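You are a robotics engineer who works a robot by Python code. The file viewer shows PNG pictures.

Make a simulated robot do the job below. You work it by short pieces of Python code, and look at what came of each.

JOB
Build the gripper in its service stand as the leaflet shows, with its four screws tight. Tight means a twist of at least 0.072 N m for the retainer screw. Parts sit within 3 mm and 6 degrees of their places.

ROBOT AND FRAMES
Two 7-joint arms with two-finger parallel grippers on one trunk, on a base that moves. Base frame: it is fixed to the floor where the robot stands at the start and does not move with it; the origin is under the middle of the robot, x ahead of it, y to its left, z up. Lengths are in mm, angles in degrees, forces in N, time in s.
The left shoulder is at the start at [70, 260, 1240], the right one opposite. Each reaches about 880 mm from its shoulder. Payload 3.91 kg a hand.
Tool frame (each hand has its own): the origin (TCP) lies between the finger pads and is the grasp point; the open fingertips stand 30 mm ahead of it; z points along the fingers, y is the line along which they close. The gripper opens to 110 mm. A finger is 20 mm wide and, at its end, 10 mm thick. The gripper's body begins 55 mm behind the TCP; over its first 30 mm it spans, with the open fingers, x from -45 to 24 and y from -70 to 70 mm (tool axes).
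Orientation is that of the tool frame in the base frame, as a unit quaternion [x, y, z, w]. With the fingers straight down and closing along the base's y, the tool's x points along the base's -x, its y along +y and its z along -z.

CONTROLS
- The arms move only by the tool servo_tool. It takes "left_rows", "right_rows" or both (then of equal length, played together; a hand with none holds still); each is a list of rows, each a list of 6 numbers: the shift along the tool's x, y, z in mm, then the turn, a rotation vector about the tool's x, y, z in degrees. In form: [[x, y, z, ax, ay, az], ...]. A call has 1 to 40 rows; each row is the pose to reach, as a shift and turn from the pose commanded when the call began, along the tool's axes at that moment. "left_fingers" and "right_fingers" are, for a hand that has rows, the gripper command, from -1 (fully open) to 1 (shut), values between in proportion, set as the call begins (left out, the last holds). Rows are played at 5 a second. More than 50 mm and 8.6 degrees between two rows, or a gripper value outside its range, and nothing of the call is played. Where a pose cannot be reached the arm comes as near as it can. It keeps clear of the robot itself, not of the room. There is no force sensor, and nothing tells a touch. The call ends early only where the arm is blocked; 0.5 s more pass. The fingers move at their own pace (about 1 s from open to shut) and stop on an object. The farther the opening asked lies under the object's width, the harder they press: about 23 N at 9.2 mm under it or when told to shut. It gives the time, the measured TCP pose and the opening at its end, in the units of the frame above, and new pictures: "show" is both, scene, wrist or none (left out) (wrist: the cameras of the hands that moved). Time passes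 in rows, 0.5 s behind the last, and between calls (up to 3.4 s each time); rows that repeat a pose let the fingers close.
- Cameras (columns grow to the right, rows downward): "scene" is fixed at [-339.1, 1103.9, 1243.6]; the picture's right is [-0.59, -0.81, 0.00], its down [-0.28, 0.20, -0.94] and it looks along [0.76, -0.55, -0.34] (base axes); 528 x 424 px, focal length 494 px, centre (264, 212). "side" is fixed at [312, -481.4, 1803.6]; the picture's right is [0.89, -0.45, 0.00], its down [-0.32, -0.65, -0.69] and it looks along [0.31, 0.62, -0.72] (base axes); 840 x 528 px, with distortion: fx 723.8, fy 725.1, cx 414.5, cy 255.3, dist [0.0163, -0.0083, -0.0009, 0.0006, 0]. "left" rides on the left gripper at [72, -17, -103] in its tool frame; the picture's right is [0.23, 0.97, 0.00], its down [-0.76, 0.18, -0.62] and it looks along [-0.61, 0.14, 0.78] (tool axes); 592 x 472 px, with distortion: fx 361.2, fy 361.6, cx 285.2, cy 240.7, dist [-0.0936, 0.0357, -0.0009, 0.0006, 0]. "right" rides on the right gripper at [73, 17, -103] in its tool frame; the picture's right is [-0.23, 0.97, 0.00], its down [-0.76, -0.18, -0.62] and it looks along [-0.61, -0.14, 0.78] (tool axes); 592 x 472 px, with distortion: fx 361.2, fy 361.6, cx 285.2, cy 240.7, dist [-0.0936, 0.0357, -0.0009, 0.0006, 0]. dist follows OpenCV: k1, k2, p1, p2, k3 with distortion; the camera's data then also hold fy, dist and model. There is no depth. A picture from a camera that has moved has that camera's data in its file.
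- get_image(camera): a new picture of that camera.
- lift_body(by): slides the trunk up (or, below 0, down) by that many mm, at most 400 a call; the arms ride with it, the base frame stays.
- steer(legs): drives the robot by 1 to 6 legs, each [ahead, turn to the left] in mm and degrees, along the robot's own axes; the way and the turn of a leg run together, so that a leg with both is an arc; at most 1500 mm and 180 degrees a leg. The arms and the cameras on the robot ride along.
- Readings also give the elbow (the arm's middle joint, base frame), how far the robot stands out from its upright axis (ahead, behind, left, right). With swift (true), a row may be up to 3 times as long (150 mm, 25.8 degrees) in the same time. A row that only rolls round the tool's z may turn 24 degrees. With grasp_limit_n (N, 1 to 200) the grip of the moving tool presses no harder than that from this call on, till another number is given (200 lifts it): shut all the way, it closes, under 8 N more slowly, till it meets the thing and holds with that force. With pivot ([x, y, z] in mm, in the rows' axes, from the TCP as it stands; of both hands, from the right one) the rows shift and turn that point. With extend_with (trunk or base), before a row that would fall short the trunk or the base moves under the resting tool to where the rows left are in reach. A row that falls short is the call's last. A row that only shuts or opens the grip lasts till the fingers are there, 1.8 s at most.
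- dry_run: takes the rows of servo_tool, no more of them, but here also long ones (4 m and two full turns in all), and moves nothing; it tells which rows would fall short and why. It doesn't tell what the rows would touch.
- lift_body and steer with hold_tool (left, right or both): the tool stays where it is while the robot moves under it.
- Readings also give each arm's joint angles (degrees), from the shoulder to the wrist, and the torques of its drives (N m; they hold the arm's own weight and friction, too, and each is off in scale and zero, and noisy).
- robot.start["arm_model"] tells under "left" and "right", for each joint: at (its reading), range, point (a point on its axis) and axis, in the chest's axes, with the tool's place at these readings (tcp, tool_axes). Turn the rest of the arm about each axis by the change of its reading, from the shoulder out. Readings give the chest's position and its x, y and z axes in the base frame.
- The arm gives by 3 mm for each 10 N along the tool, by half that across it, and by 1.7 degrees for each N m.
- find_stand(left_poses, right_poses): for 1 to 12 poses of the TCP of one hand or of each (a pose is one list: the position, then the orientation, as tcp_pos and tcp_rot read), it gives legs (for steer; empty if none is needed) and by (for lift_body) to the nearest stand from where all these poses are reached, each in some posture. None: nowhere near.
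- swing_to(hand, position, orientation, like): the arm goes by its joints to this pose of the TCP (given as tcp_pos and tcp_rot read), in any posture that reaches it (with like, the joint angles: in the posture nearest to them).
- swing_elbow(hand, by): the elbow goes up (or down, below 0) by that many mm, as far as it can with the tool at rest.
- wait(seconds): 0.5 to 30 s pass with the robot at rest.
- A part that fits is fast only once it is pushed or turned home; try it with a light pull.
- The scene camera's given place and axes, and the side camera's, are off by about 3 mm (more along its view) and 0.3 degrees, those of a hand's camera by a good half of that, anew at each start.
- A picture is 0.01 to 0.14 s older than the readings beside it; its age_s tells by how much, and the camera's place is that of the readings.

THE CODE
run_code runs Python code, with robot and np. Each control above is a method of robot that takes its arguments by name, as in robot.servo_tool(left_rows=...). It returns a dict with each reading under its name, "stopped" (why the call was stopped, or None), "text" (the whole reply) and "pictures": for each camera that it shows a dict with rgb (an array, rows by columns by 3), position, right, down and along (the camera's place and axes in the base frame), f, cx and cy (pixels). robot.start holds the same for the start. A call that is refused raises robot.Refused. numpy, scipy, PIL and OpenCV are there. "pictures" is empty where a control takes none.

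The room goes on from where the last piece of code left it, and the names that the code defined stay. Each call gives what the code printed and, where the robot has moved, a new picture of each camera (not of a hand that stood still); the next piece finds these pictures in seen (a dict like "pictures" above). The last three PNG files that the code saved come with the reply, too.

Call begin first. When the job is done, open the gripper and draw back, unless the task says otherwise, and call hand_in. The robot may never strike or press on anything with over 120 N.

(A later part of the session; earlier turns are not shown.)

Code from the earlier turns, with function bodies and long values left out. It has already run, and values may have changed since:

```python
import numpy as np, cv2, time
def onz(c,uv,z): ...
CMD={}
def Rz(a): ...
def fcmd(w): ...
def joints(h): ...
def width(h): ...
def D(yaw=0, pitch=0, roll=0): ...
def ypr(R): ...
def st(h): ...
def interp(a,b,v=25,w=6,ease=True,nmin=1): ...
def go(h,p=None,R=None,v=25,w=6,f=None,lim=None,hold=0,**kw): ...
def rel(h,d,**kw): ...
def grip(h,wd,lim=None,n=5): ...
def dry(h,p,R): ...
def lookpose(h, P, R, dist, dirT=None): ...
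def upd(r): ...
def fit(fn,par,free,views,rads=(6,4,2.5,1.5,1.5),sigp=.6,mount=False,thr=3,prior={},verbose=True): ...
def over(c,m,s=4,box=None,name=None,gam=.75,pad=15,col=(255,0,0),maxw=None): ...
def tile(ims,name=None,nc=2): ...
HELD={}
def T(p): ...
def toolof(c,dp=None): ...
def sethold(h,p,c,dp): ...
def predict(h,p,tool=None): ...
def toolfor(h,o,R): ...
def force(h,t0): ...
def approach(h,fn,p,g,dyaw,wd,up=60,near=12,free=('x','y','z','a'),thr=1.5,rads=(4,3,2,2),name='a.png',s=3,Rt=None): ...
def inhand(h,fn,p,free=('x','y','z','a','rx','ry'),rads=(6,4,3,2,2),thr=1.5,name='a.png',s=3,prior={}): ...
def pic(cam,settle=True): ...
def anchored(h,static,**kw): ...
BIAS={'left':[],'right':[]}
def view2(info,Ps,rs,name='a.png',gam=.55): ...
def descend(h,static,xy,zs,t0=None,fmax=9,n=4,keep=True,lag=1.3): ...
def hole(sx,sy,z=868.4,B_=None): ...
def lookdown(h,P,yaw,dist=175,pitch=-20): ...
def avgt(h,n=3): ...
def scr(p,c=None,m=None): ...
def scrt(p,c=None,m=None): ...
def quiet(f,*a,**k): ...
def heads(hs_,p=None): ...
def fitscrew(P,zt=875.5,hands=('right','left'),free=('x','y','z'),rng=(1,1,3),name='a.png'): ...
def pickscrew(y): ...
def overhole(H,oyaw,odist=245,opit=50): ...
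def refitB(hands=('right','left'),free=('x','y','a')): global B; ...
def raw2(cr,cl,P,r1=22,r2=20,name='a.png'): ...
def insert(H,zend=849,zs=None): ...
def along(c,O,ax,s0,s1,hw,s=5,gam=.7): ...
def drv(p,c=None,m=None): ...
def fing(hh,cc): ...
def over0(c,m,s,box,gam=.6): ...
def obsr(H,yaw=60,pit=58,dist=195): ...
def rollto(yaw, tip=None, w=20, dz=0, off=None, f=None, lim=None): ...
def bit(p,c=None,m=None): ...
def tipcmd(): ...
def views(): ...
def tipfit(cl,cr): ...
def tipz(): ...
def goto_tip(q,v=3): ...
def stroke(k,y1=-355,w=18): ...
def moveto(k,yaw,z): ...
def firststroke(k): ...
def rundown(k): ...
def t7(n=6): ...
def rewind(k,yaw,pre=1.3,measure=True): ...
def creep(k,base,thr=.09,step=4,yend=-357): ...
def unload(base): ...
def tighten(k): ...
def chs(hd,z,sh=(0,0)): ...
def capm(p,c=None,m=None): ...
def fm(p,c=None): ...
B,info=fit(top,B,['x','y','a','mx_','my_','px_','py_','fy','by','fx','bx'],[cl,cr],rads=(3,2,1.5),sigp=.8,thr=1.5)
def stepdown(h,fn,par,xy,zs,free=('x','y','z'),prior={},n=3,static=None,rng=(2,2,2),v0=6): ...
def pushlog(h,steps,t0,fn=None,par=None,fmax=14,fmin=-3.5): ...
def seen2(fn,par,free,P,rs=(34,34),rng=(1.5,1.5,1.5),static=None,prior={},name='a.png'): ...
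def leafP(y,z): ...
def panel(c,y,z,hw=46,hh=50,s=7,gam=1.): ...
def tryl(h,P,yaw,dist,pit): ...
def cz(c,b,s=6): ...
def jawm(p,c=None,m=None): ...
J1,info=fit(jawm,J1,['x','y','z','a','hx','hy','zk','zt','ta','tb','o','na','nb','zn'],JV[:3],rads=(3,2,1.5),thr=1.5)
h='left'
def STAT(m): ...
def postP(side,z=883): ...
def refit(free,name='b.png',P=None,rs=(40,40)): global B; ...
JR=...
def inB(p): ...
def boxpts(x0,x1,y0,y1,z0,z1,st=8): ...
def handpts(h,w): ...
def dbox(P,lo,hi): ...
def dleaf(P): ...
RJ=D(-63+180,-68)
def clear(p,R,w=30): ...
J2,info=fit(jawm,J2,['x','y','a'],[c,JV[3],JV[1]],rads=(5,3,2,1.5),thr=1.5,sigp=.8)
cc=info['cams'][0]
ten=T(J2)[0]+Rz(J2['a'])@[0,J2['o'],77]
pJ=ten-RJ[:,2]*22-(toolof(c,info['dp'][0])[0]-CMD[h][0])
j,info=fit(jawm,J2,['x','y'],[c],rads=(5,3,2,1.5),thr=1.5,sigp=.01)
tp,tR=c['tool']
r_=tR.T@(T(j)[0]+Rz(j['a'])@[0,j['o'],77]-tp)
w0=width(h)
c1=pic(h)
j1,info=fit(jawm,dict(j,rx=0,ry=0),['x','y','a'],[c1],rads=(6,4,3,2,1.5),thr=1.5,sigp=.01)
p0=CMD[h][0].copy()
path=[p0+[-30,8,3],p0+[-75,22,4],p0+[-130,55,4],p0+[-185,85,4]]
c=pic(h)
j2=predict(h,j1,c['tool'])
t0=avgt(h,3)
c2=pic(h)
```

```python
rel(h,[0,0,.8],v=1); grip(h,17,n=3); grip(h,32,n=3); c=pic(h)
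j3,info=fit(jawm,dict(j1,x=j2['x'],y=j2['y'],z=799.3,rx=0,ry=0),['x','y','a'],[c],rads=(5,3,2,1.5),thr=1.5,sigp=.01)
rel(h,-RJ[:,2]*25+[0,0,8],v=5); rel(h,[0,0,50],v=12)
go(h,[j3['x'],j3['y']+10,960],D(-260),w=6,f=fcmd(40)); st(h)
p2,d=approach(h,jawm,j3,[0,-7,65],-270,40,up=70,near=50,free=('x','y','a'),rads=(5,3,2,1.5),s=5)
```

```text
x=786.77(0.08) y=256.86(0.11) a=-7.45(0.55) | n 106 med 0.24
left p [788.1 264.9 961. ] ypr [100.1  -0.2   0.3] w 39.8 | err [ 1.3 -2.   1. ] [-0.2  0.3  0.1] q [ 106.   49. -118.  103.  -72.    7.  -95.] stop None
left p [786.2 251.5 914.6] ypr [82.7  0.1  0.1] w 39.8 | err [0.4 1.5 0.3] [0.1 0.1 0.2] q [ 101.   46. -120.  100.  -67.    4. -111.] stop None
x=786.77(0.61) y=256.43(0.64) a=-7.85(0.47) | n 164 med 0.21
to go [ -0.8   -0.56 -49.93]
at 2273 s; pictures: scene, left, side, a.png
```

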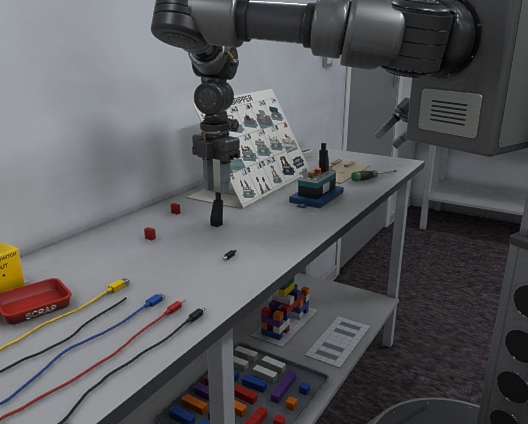

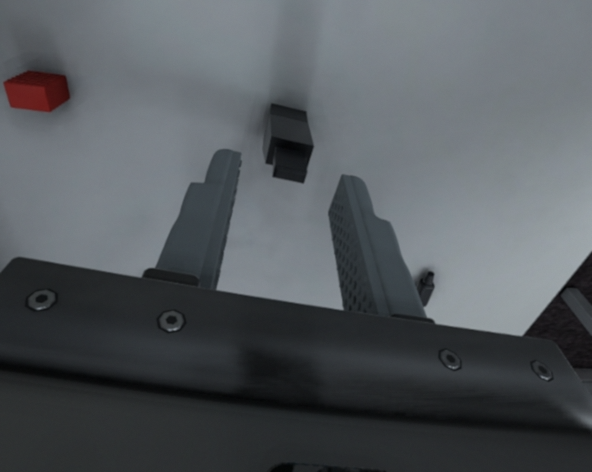

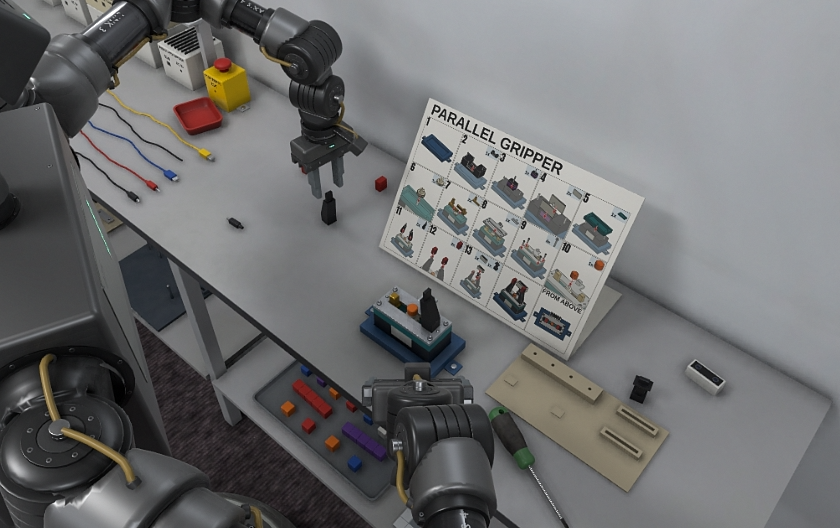

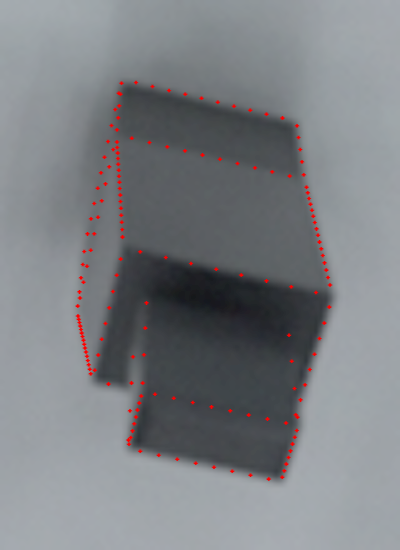

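```python
rel(h,d*[1,1,.7],v=8); c=pic(h); p3,info=fit(jawm,p2,['x','y','a'],[c],rads=(4,3,2,1.5),thr=1.5,sigp=.01)
o,R=T(p3); d=o+R@[0,-7,65]-c['tool'][0]; rel(h,d,v=4)
c=pic(h); p3,info=fit(jawm,p3,['x','y','a'],[c],rads=(4,3,2,1.5),thr=1.5,sigp=.01); o,R=T(p3); print(o+R@[0,-7,65]-c['tool'][0])
grip(h,25,n=3); grip(h,0,n=5); print(width(h)); sethold(h,p3,c,np.zeros(3))
rel(h,[0,0,8],v=3); rel(h,[0,0,60],v=15)
p4=inhand(h,jawm,predict(h,p3,pic(h)['tool']),free=('x','y','z','a','rx','ry'),s=6,prior={'z':.7,'rx':1,'ry':1})
Pp=postP(1); tp,tR=toolfor(h,np.r_[Pp[:2],920],Rz(B['a'])); print(ypr(tR))
go(h,[710,120,990],tR,w=8); go(h,tp,tR,v=15); st(h)
def obs2(P,yaw,pit,dist,w=80,chk=True):
    R=D(yaw,pit); p=lookpose('right',np.array(P,float),R,dist)
    cl_=min(dbox(pp+handpts('right',w)@RR.T,[663,-116,800],[687,-86,975]) for pp,RR in interp(CMD['right'],(p,R),10,5))
    c2=dbox(p+handpts('right',w)@R.T,[645,-126,800],[725,0,886]); print('clear of jaw %.0f, of plate %.0f'%(cl_,c2))
    assert cl_>15 and c2>15
    go('right',p,R,f=fcmd(w),v=15,w=5); st('right')
obs2(Pp+[0,0,2],22,55,225)
cs=refit(['x','y','a','fx','fy'],P=Pp); Pp=postP(1); print(Pp)
```

```text
x=788.38(0.08) y=257.68(0.10) a=-8.07(0.40) | n 168 med 0.42
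x=787.59(0.07) y=257.58(0.08) a=-8.06(0.36) | n 165 med 0.30
[0.9812197  0.49283422 1.3162684 ]
20.0
held [-7.44 -1.18 63.7 ]
x=785.41(0.22) y=256.59(0.25) z=867.22(0.51) a=-6.94(0.90) rx=0.34(0.19) ry=0.00(0.15) | n 83 med 0.21
held [-7.53  0.05 63.09]
[89.90004069 -0.16939504  0.10418374]
left p [675.5 -31.3 983.1] ypr [89.8 -0.4  0.2] w 20.0 | err [-0.1 -0.6 -0. ] [-0.2  0.1 -0.1] q [ 105.    8. -111.   94.  -69.   14.  -71.] stop None
clear of jaw 24, of plate 36
right p [589.  -50.7 944.4] ypr [22.1 55.  -0.2] w 79.7 | err [-1.1  1.1  0.9] [-0.1 -0.  -0.1] q [ 68.  25. -96. 128. -30. -62. 104.] stop None
x=675.08(0.11) y=-63.19(0.09) a=0.33(0.11) fx=0.43(0.22) fy=40.11(0.19) | n 725 med 0.34
[675.27813792 -23.08088871 883.        ]
at 2293 s; pictures: scene, right, left, side, a.png, b.png
```

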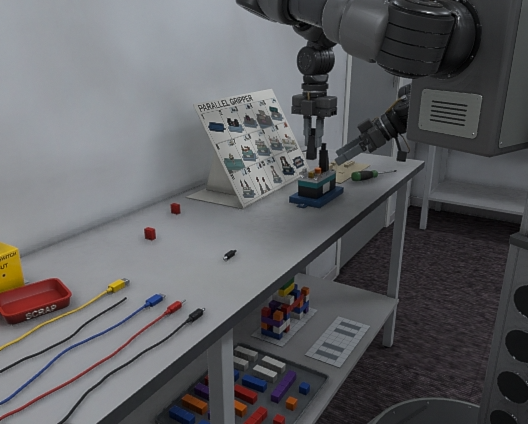

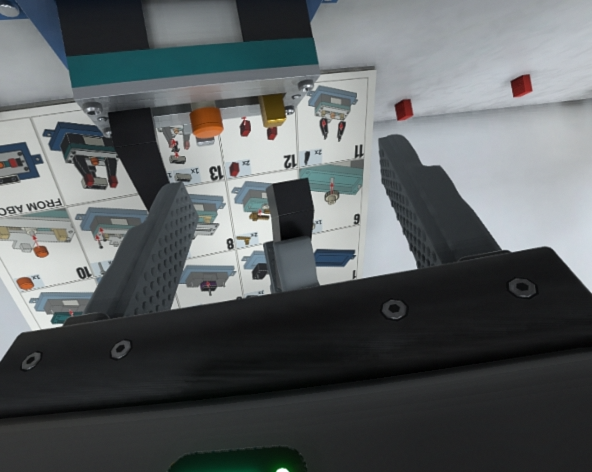

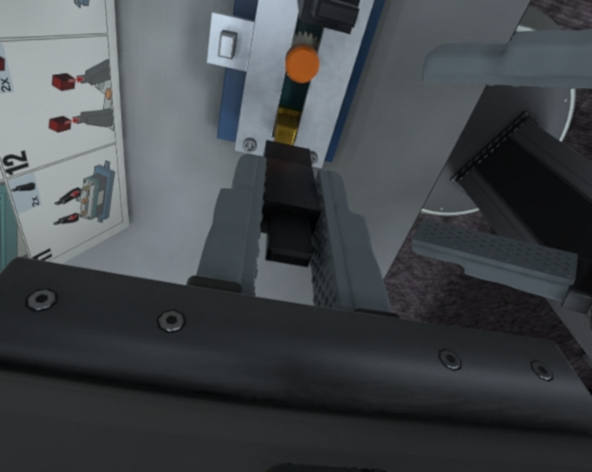

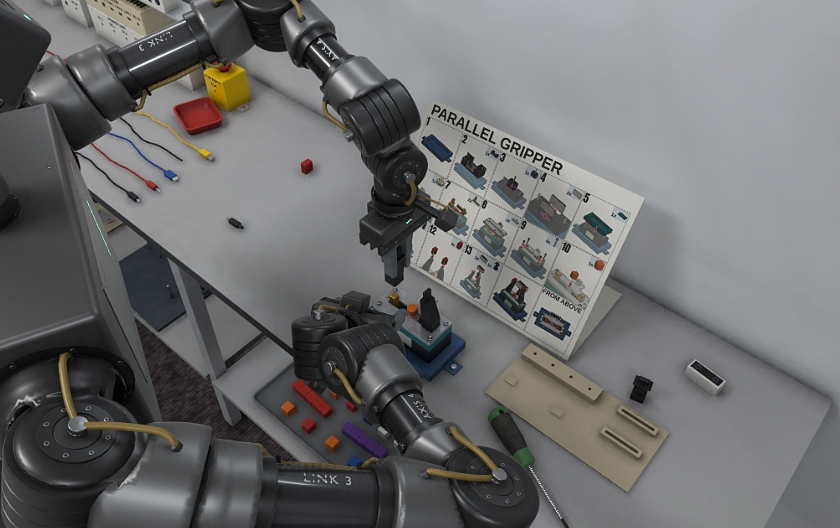

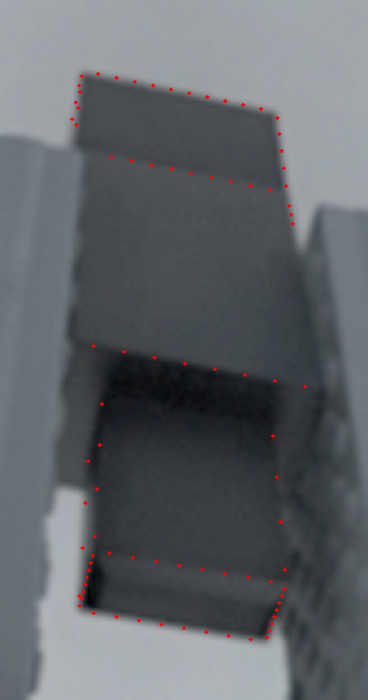

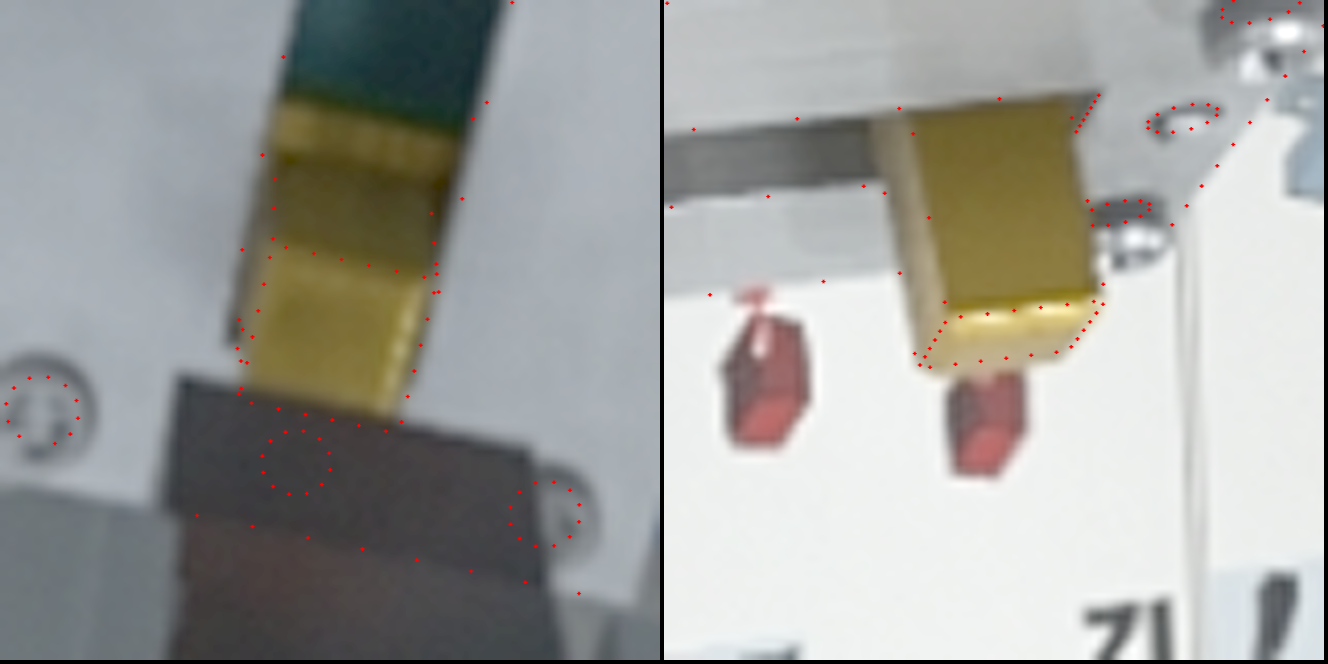

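```python
BIAS[h]=[cs[0]['tool'][0]-CMD[h][0]]
p,info=stepdown(h,jawm,J1,Pp,[897,892,889,886.5],free=('x','y','z','a','rx','ry'),prior={'rx':1,'ry':1,'a':1.5})
view2(info,[T(p)[0]+[0,0,3]]*2,(44,44),name='b.png')
assert np.linalg.norm(T(p)[0][:2]-Pp[:2])<1.6 and abs(p['a']-B['a'])<1.5
B['nopostf']=1; t0=avgt(h,3)
ok,q,c=descend(h,STAT,Pp,[885.3,884,882.7,881.3,879.5,877,874.5,872,870.5,869.3,868.3],t0,fmax=6,n=4,lag=1.8)
cr=anchored('right',STAT); raw2(cr,c,Pp-[0,0,8],40,44); print(ok,q)
```

```text
err [-0.57 -1.25  0.93] a 0.14 tilt -0.17 0.07 held [-7.64  0.09 63.09] bias [ 0.96 -0.53  1.17]
   err [ 0.42  0.11 -0.38] a 0.06 tilt -0.22 -0.06 held [-7.61  0.08 63.14] bias [1.54 0.44 0.39]
   err [-0.5   0.04 -0.18] a 0.05 tilt -0.27 0.03 held [-7.62  0.09 63.24] bias [0.88 0.51 0.57]
   err [-0.35 -0.2  -0.76] a 0.07 tilt -0.26 0.06 held [-7.69  0.12 63.26] bias [0.88 0.23 0.09]
  z 885.3 err [-0.17 -0.33 -0.73] F [-0.   0.6  0.8]
  z 884.0 err [ 0.04 -0.33 -0.64] F [0.  0.5 0.4]
  z 882.7 err [ 0.11 -0.42 -0.75] F [-0.1  0.8  0.7]
  z 881.3 err [ 0.29 -0.45 -0.72] F [-0.   0.7  0.8]
  z 879.5 err [ 0.05  0.26 -0.49] F [ 0.2 -0.5  0.4]
  z 877.0 err [ 0.33 -0.05  1.47] F [-0.   0.6  1. ]
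  z 874.5 err [-0.14 -0.68  0.57] F [0.5 0.3 0.1]
  z 872.0 err [-0.05 -0.24 -0.05] F [-0.3  0.   0.6]
  z 870.5 err [-0.65 -0.87  0.31] F [0.5 0.8 1. ]
  z 869.3 err [-0.09  0.25  0.25] F [0.  0.2 1. ]
  z 868.3 err [0.68 0.3  0.67] F [0.3 0.7 1.1]
True [675.9608294  -22.77634093 868.97369386]
at 2315 s; pictures: scene, left, side, b.png, a.png
```

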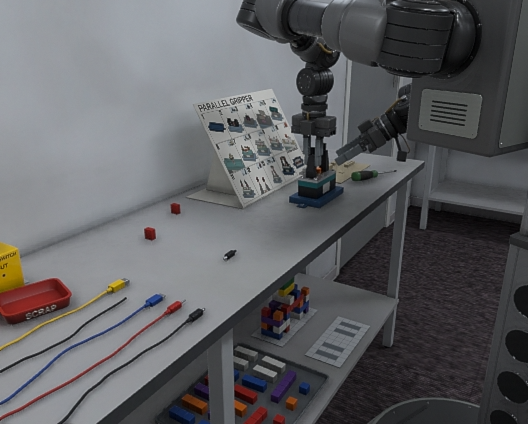

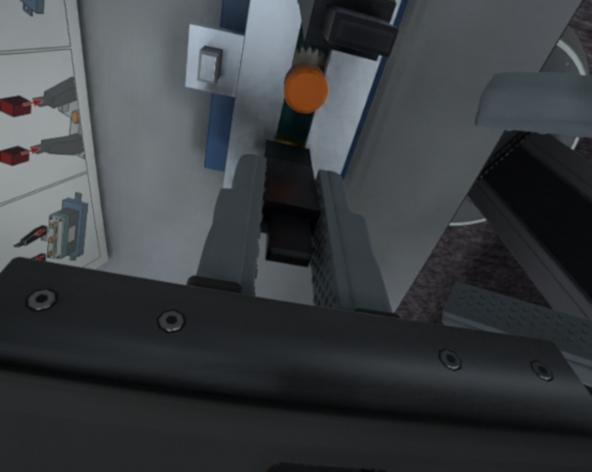

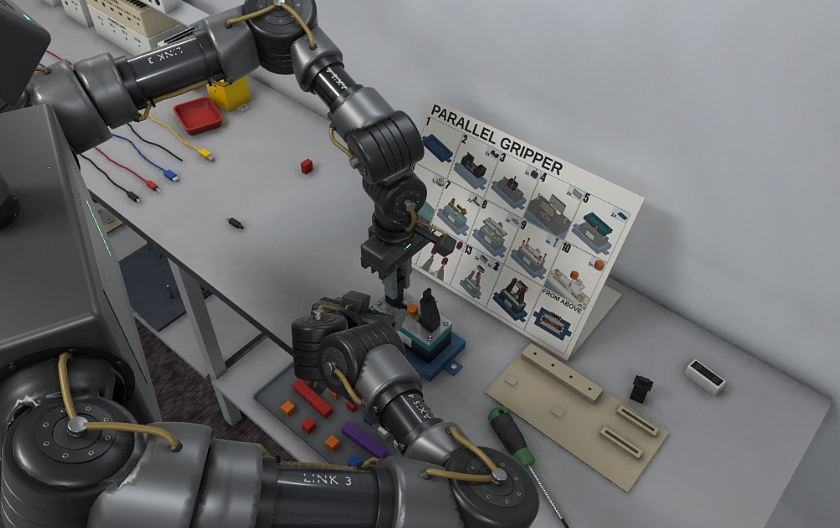

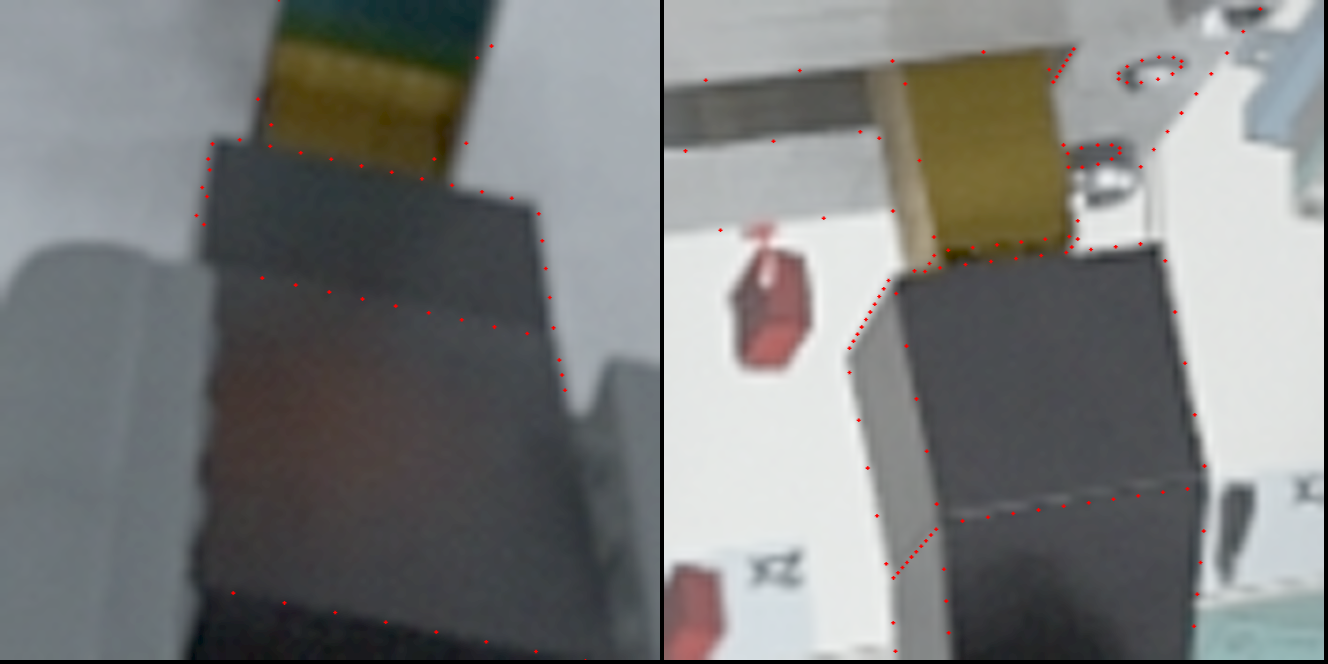

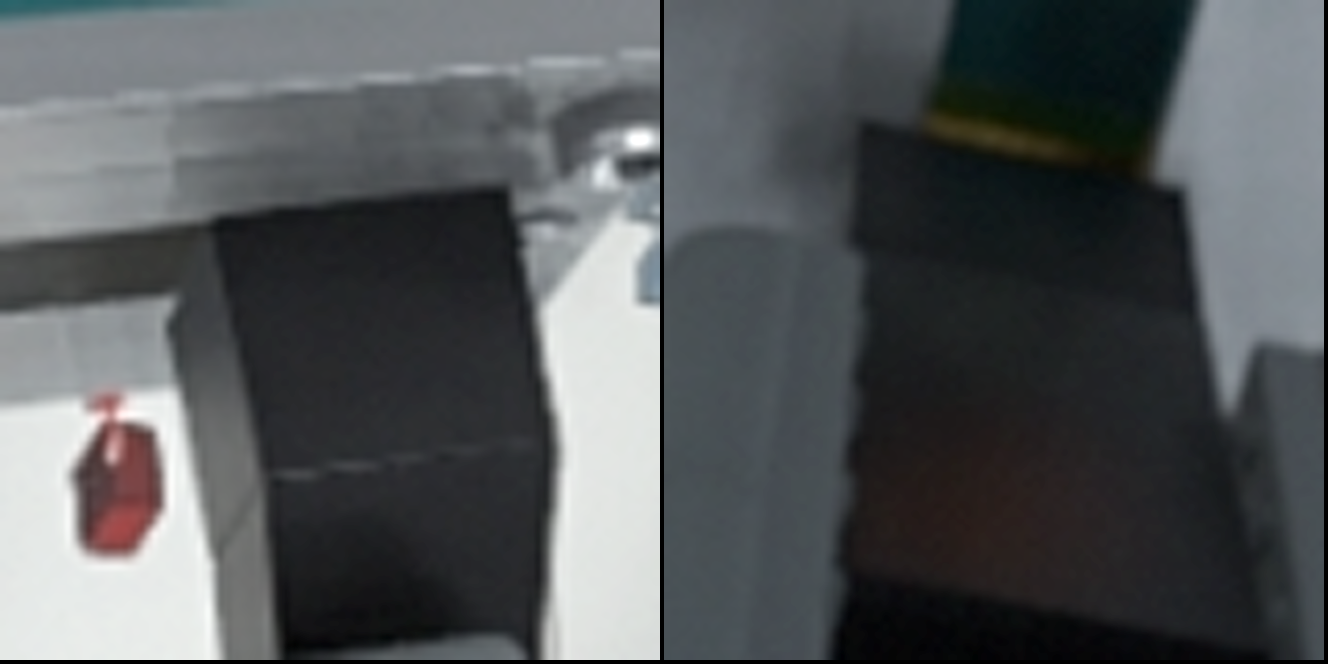

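```python
import inspect
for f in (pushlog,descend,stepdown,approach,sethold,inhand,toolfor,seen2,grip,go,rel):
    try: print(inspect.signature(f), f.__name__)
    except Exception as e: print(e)
h='left'
print(st(h) if callable(st) else st)
print(CMD['left'], BIAS, HELD, J1, Pp)
```

```text
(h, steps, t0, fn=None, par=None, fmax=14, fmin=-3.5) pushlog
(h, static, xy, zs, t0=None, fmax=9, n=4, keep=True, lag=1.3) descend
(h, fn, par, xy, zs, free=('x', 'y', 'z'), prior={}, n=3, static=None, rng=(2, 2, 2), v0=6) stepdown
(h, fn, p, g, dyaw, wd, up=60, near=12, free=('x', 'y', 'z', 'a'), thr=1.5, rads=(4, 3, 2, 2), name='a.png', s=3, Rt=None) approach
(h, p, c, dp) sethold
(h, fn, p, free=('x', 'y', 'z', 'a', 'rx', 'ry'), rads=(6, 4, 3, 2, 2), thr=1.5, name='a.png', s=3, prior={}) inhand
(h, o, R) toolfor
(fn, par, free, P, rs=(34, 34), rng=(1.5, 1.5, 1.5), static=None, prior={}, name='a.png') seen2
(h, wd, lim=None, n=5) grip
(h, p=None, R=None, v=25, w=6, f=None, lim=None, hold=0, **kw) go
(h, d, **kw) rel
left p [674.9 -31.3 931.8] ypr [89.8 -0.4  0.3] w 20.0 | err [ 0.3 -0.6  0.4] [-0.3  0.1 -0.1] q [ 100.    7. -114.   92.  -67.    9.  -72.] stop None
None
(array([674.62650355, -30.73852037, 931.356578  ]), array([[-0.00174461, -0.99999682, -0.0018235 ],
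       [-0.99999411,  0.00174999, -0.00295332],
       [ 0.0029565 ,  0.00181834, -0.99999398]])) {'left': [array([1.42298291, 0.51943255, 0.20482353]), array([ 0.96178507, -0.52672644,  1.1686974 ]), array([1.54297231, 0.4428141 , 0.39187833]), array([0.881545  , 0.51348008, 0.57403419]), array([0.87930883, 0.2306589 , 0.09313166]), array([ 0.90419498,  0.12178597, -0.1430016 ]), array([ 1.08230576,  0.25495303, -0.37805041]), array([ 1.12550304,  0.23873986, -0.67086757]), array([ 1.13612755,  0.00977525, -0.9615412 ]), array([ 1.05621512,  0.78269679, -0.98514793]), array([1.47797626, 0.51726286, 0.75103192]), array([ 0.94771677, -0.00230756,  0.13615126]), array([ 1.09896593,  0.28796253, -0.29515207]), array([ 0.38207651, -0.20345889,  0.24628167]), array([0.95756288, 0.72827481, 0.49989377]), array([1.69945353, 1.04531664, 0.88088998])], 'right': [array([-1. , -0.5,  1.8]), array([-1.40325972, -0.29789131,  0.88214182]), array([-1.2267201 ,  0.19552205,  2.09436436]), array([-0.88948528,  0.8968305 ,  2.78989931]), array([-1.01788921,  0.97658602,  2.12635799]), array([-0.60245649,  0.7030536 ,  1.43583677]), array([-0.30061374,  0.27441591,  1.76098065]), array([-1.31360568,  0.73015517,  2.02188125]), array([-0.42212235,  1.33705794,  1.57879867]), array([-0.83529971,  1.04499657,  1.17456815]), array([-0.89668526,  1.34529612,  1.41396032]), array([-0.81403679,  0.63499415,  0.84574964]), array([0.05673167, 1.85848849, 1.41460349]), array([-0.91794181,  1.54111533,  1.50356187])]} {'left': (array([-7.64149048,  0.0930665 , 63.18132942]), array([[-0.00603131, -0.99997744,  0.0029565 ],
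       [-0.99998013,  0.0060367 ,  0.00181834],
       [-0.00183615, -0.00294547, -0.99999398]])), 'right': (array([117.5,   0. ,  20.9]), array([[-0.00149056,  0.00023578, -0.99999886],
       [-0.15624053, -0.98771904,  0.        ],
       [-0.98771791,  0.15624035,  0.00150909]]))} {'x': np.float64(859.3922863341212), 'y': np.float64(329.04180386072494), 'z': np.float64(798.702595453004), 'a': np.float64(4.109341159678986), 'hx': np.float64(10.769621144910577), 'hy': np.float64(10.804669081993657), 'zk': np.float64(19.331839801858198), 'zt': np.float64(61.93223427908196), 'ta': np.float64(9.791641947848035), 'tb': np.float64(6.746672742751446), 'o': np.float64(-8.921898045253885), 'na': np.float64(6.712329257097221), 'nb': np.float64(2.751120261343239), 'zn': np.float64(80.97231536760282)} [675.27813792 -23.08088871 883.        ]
at 2315 s; pictures: none, as the robot has not moved
```

```python
print(force(h,t0))
pushlog(h,[-1.5,-1.5,-1.5,-1],t0,jawm,J1,fmax=11.5)
```

```text
[-1.33282913 -0.60793912  0.72082739]
   cmd 866.7 hand [675.64 -22.9  869.65] F [-0.8  1.7  3.9] seen [675.54 -22.86 869.44]
   cmd 865.2 hand [675.53 -22.85 869.32] F [0.2 1.4 8.4] seen [675.51 -22.93 869.35]
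   cmd 863.7 hand [675.59 -22.9  869.34] F [-1.1  0.2  9.5] seen [675.54 -22.95 869.32]
   cmd 862.7 hand [675.6  -22.89 869.22] F [-0.7  0.8 13.3] seen [675.55 -22.95 869.2 ]
at 2321 s; pictures: scene, side
```

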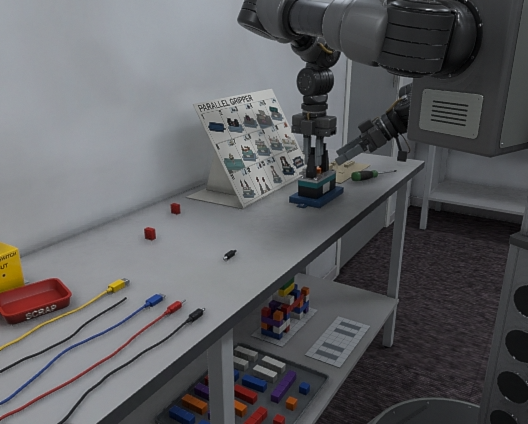

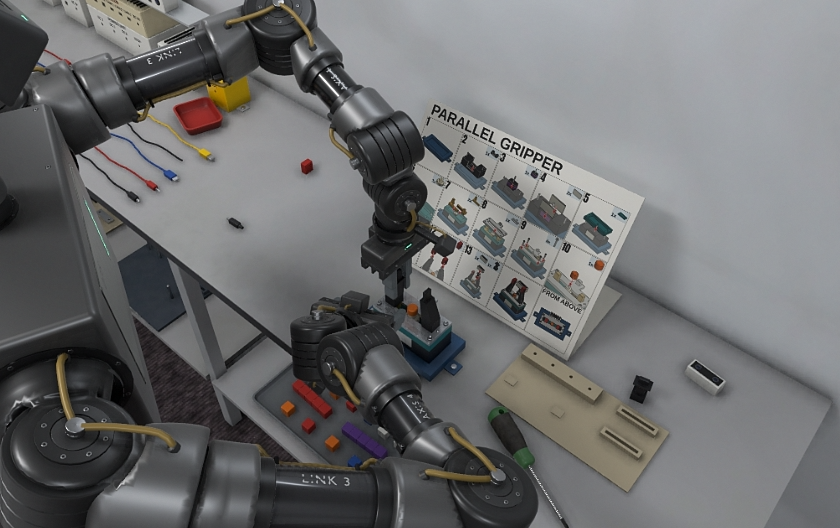

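```python
pushlog(h,[3,2,1.2,0.8,0.6],t0,jawm,J1,fmax=20,fmin=-2.8)
```

```text
cmd 865.7 hand [675.54 -22.96 869.87] F [ 0.7 -0.7  7.9] seen [675.43 -22.79 869.38]
   cmd 867.7 hand [675.52 -23.   869.78] F [0.1 0.5 4. ] seen [675.42 -22.85 869.36]
   cmd 868.9 hand [675.53 -22.96 869.54] F [-0.3  0.4  2.7] seen [675.46 -22.91 869.32]
   cmd 869.7 hand [675.26 -22.41 869.85] F [ 0.5 -0.6  0.1] seen [675.16 -22.23 869.35]
   cmd 870.3 hand [675.45 -22.47 870.25] F [ 0.4  0.1 -1.4] seen [675.3  -22.27 869.65]
at 2329 s; pictures: scene, side
```

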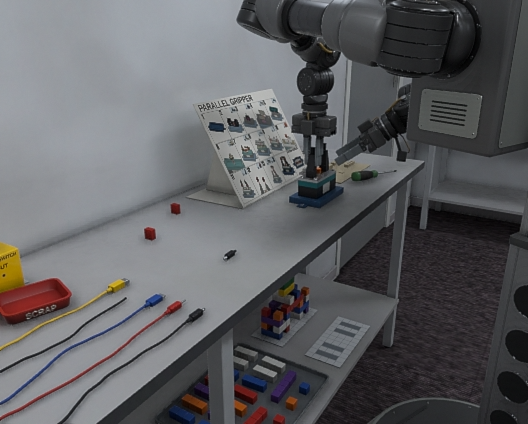

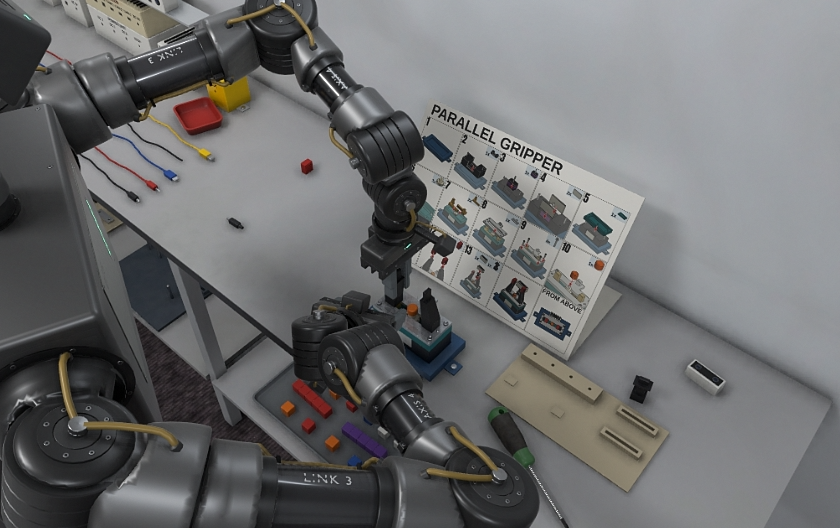

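```python
pushlog(h,[0.5,0.5],t0,jawm,J1,fmax=20,fmin=-2.8)
```

```text
cmd 870.8 hand [675.59 -22.54 870.24] F [-0.3  0.2 -1.8] seen [675.46 -22.33 869.65]
   cmd 871.3 hand [675.59 -22.51 870.07] F [-0.4  0.2 -1.6] seen [675.48 -22.35 869.61]
at 2332 s; pictures: scene, side
```

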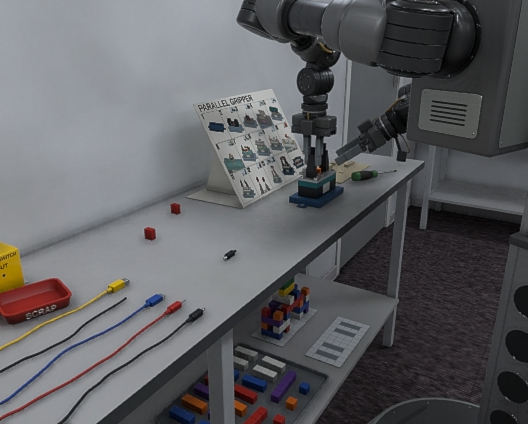

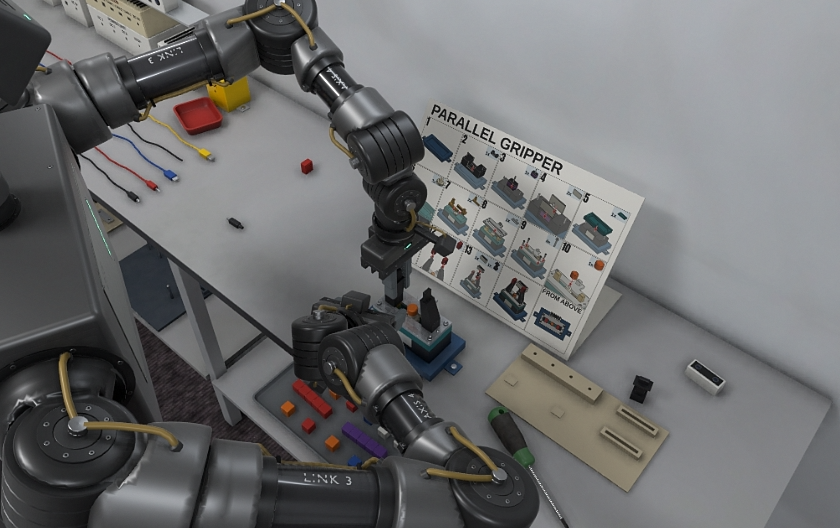

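```python
pushlog(h,[0.5,0.4],t0,jawm,J1,fmax=20,fmin=-2.8)
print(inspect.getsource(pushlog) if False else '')
```

```text
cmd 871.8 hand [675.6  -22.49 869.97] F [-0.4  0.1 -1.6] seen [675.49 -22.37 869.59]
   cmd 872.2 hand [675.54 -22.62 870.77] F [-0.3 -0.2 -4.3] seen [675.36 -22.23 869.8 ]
at 2335 s; pictures: scene, side
```

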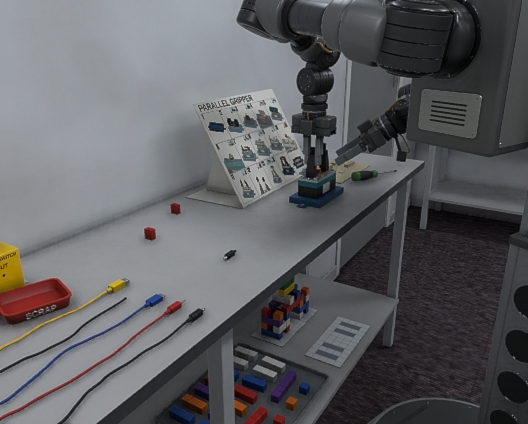

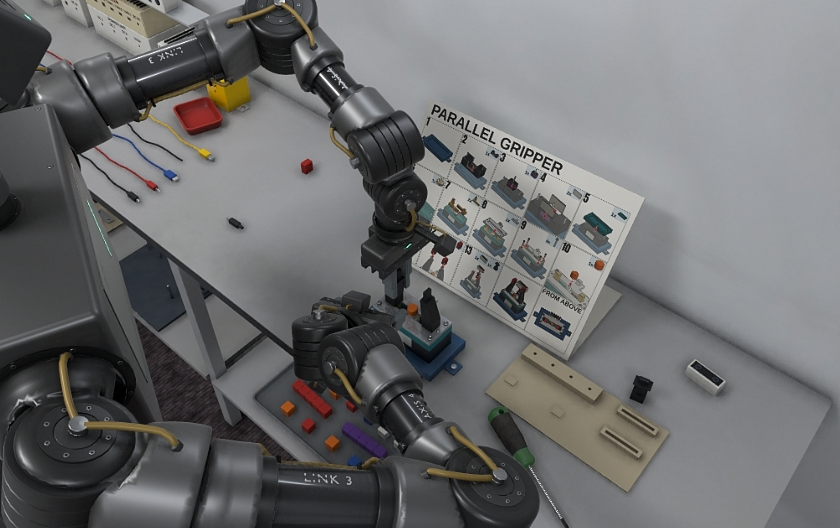

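```python
pushlog(h,[-3,-3,-2],t0,jawm,J1,fmax=9)
pushlog(h,[3,1.5],t0,jawm,J1,fmax=20,fmin=0.5)
```

```text
cmd 869.2 hand [675.44 -23.04 869.89] F [ 1.2 -1.3  1.5] seen [675.32 -22.81 869.33]
   cmd 866.2 hand [675.31 -22.89 869.79] F [0.9 0.7 6.6] seen [675.2  -22.7  869.28]
   cmd 864.2 hand [675.36 -22.92 869.47] F [ 0.3  2.7 10.7] seen [675.3  -22.85 869.18]
   cmd 867.2 hand [675.35 -22.99 869.57] F [0.7 0.  3.5] seen [675.25 -22.87 869.23]
   cmd 868.7 hand [675.39 -23.14 869.58] F [ 0.8 -0.2  2. ] seen [675.31 -23.03 869.25]
at 2344 s; pictures: scene, side
```

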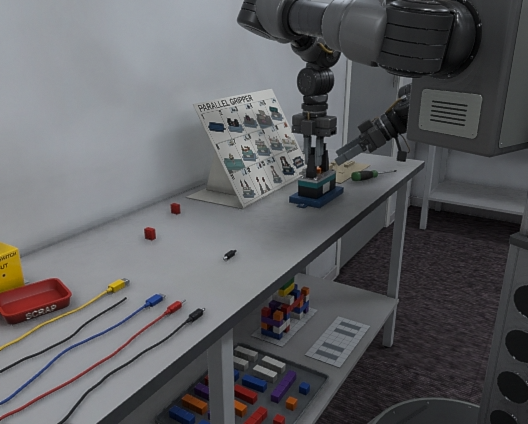

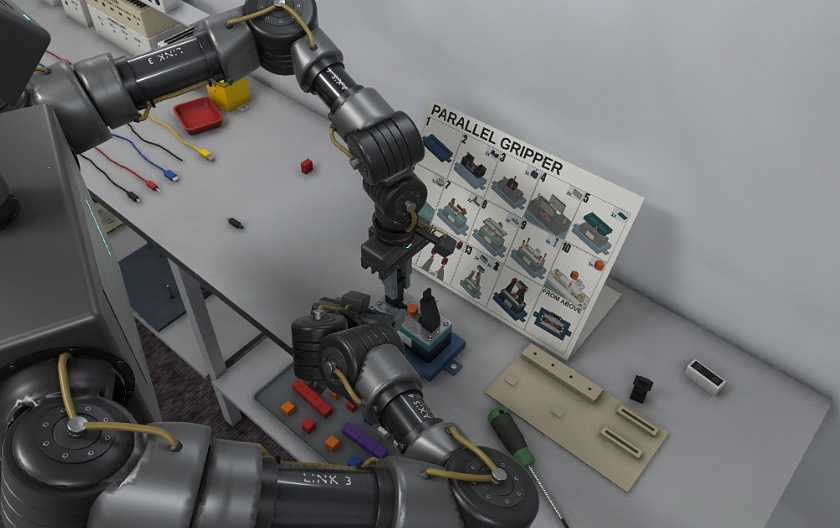

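```python
grip(h,25); grip(h,40)
rel(h,[0,0,20],v=10); rel(h,[0,0,42],v=20)
st(h)
P=np.array([675,-30,905.])
JL=seen2(jawm,dict(J1,x=675.3,y=-22.9,z=869.3,a=0.3,rx=0,ry=0),('x','y','z','a','rx','ry'),P,rs=(85,85),prior={'a':(0.3,2),'rx':(0,1.5),'ry':(0,1.5)})
print({k:round(float(JL[k]),2) for k in ('x','y','z','a','rx','ry')}); print(inB(JL))
```

```text
left p [674.7 -30.  993.1] ypr [89.8 -0.4  0.2] w 40.2 | err [ 0.1  0.8 -0.8] [-0.2  0.1 -0.1] q [ 106.    8. -111.   95.  -70.   14.  -70.] stop None
  coarse [ 0.  -0.5  0.5]
Traceback (most recent call last):
  File "code205", line 5, in <module>
    JL=seen2(jawm,dict(J1,x=675.3,y=-22.9,z=869.3,a=0.3,rx=0,ry=0),('x','y','z','a','rx','ry'),P,rs=(85,85),prior={'a':(0.3,2),'rx':(0,1.5),'ry':(0,1.5)})
  File "code175", line 8, in seen2
    F=withstatic(fn,static); p,info=fit(F,p0,list(free),cs,rads=(2.5,2,1.5),thr=1.5,sigp=.3,prior=prior); info['m']=F(p)
                                    ~~~^^^^^^^^^^^^^^^^^^^^^^^^^^^^^^^^^^^^^^^^^^^^^^^^^^^^^^^^^^^^^^^^^
ValueError: setting an array element with a sequence. The requested array has an inhomogeneous shape after 1 dimensions. The detected shape was (6,) + inhomogeneous part.
at 2351 s; pictures: scene, left, side
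```

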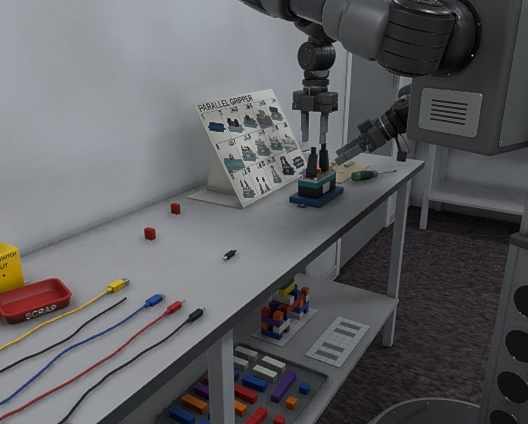

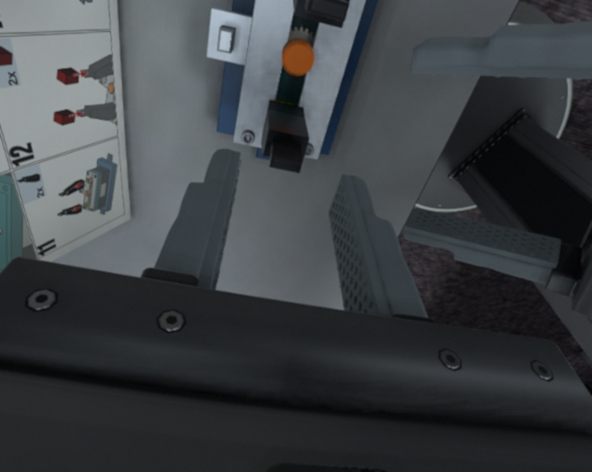

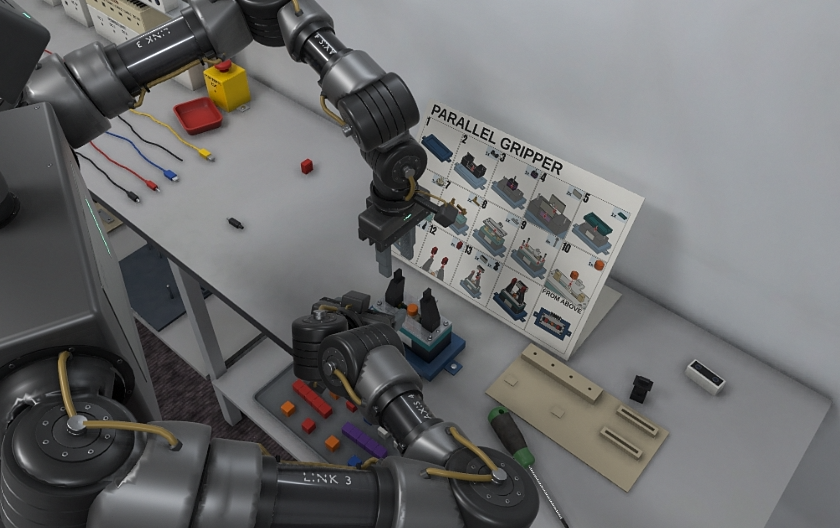

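```python
JL=seen2(jawm,dict(J1,x=675.3,y=-22.9,z=869.3,a=0.3,rx=0,ry=0),('x','y','z','a','rx','ry'),P,rs=(85,85),prior={'a':2,'rx':1.5,'ry':1.5})
print({k:round(float(JL[k]),2) for k in ('x','y','z','a','rx','ry')}); print(inB(JL))
print({k:round(float(JR[k]),2) for k in JR})
import linecache
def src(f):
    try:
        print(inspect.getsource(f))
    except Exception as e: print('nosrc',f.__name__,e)
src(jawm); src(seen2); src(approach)
```

```text
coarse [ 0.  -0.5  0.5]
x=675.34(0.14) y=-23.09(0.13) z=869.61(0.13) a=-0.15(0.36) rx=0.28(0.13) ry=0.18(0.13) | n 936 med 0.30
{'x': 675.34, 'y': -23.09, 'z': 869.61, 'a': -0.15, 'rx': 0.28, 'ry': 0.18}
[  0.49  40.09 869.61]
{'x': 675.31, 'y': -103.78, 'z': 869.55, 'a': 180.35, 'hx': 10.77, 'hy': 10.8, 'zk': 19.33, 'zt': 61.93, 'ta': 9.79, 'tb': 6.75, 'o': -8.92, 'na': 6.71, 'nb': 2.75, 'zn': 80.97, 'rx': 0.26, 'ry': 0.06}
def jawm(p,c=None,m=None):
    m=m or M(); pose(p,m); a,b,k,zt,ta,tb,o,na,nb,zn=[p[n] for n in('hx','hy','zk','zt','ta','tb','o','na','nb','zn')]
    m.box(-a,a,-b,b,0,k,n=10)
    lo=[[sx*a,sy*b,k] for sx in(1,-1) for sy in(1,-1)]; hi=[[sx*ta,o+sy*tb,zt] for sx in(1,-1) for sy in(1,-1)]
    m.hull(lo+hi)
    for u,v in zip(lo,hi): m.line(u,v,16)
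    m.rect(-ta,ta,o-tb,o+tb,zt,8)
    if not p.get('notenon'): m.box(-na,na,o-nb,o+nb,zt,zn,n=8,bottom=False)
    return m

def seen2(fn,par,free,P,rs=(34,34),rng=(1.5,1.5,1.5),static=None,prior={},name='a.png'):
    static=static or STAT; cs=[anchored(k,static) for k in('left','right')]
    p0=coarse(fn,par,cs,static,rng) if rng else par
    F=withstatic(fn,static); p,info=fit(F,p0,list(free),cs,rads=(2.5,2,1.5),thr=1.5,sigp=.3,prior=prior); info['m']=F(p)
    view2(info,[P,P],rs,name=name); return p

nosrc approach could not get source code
at 2352 s; pictures: scene, side, a.png
```

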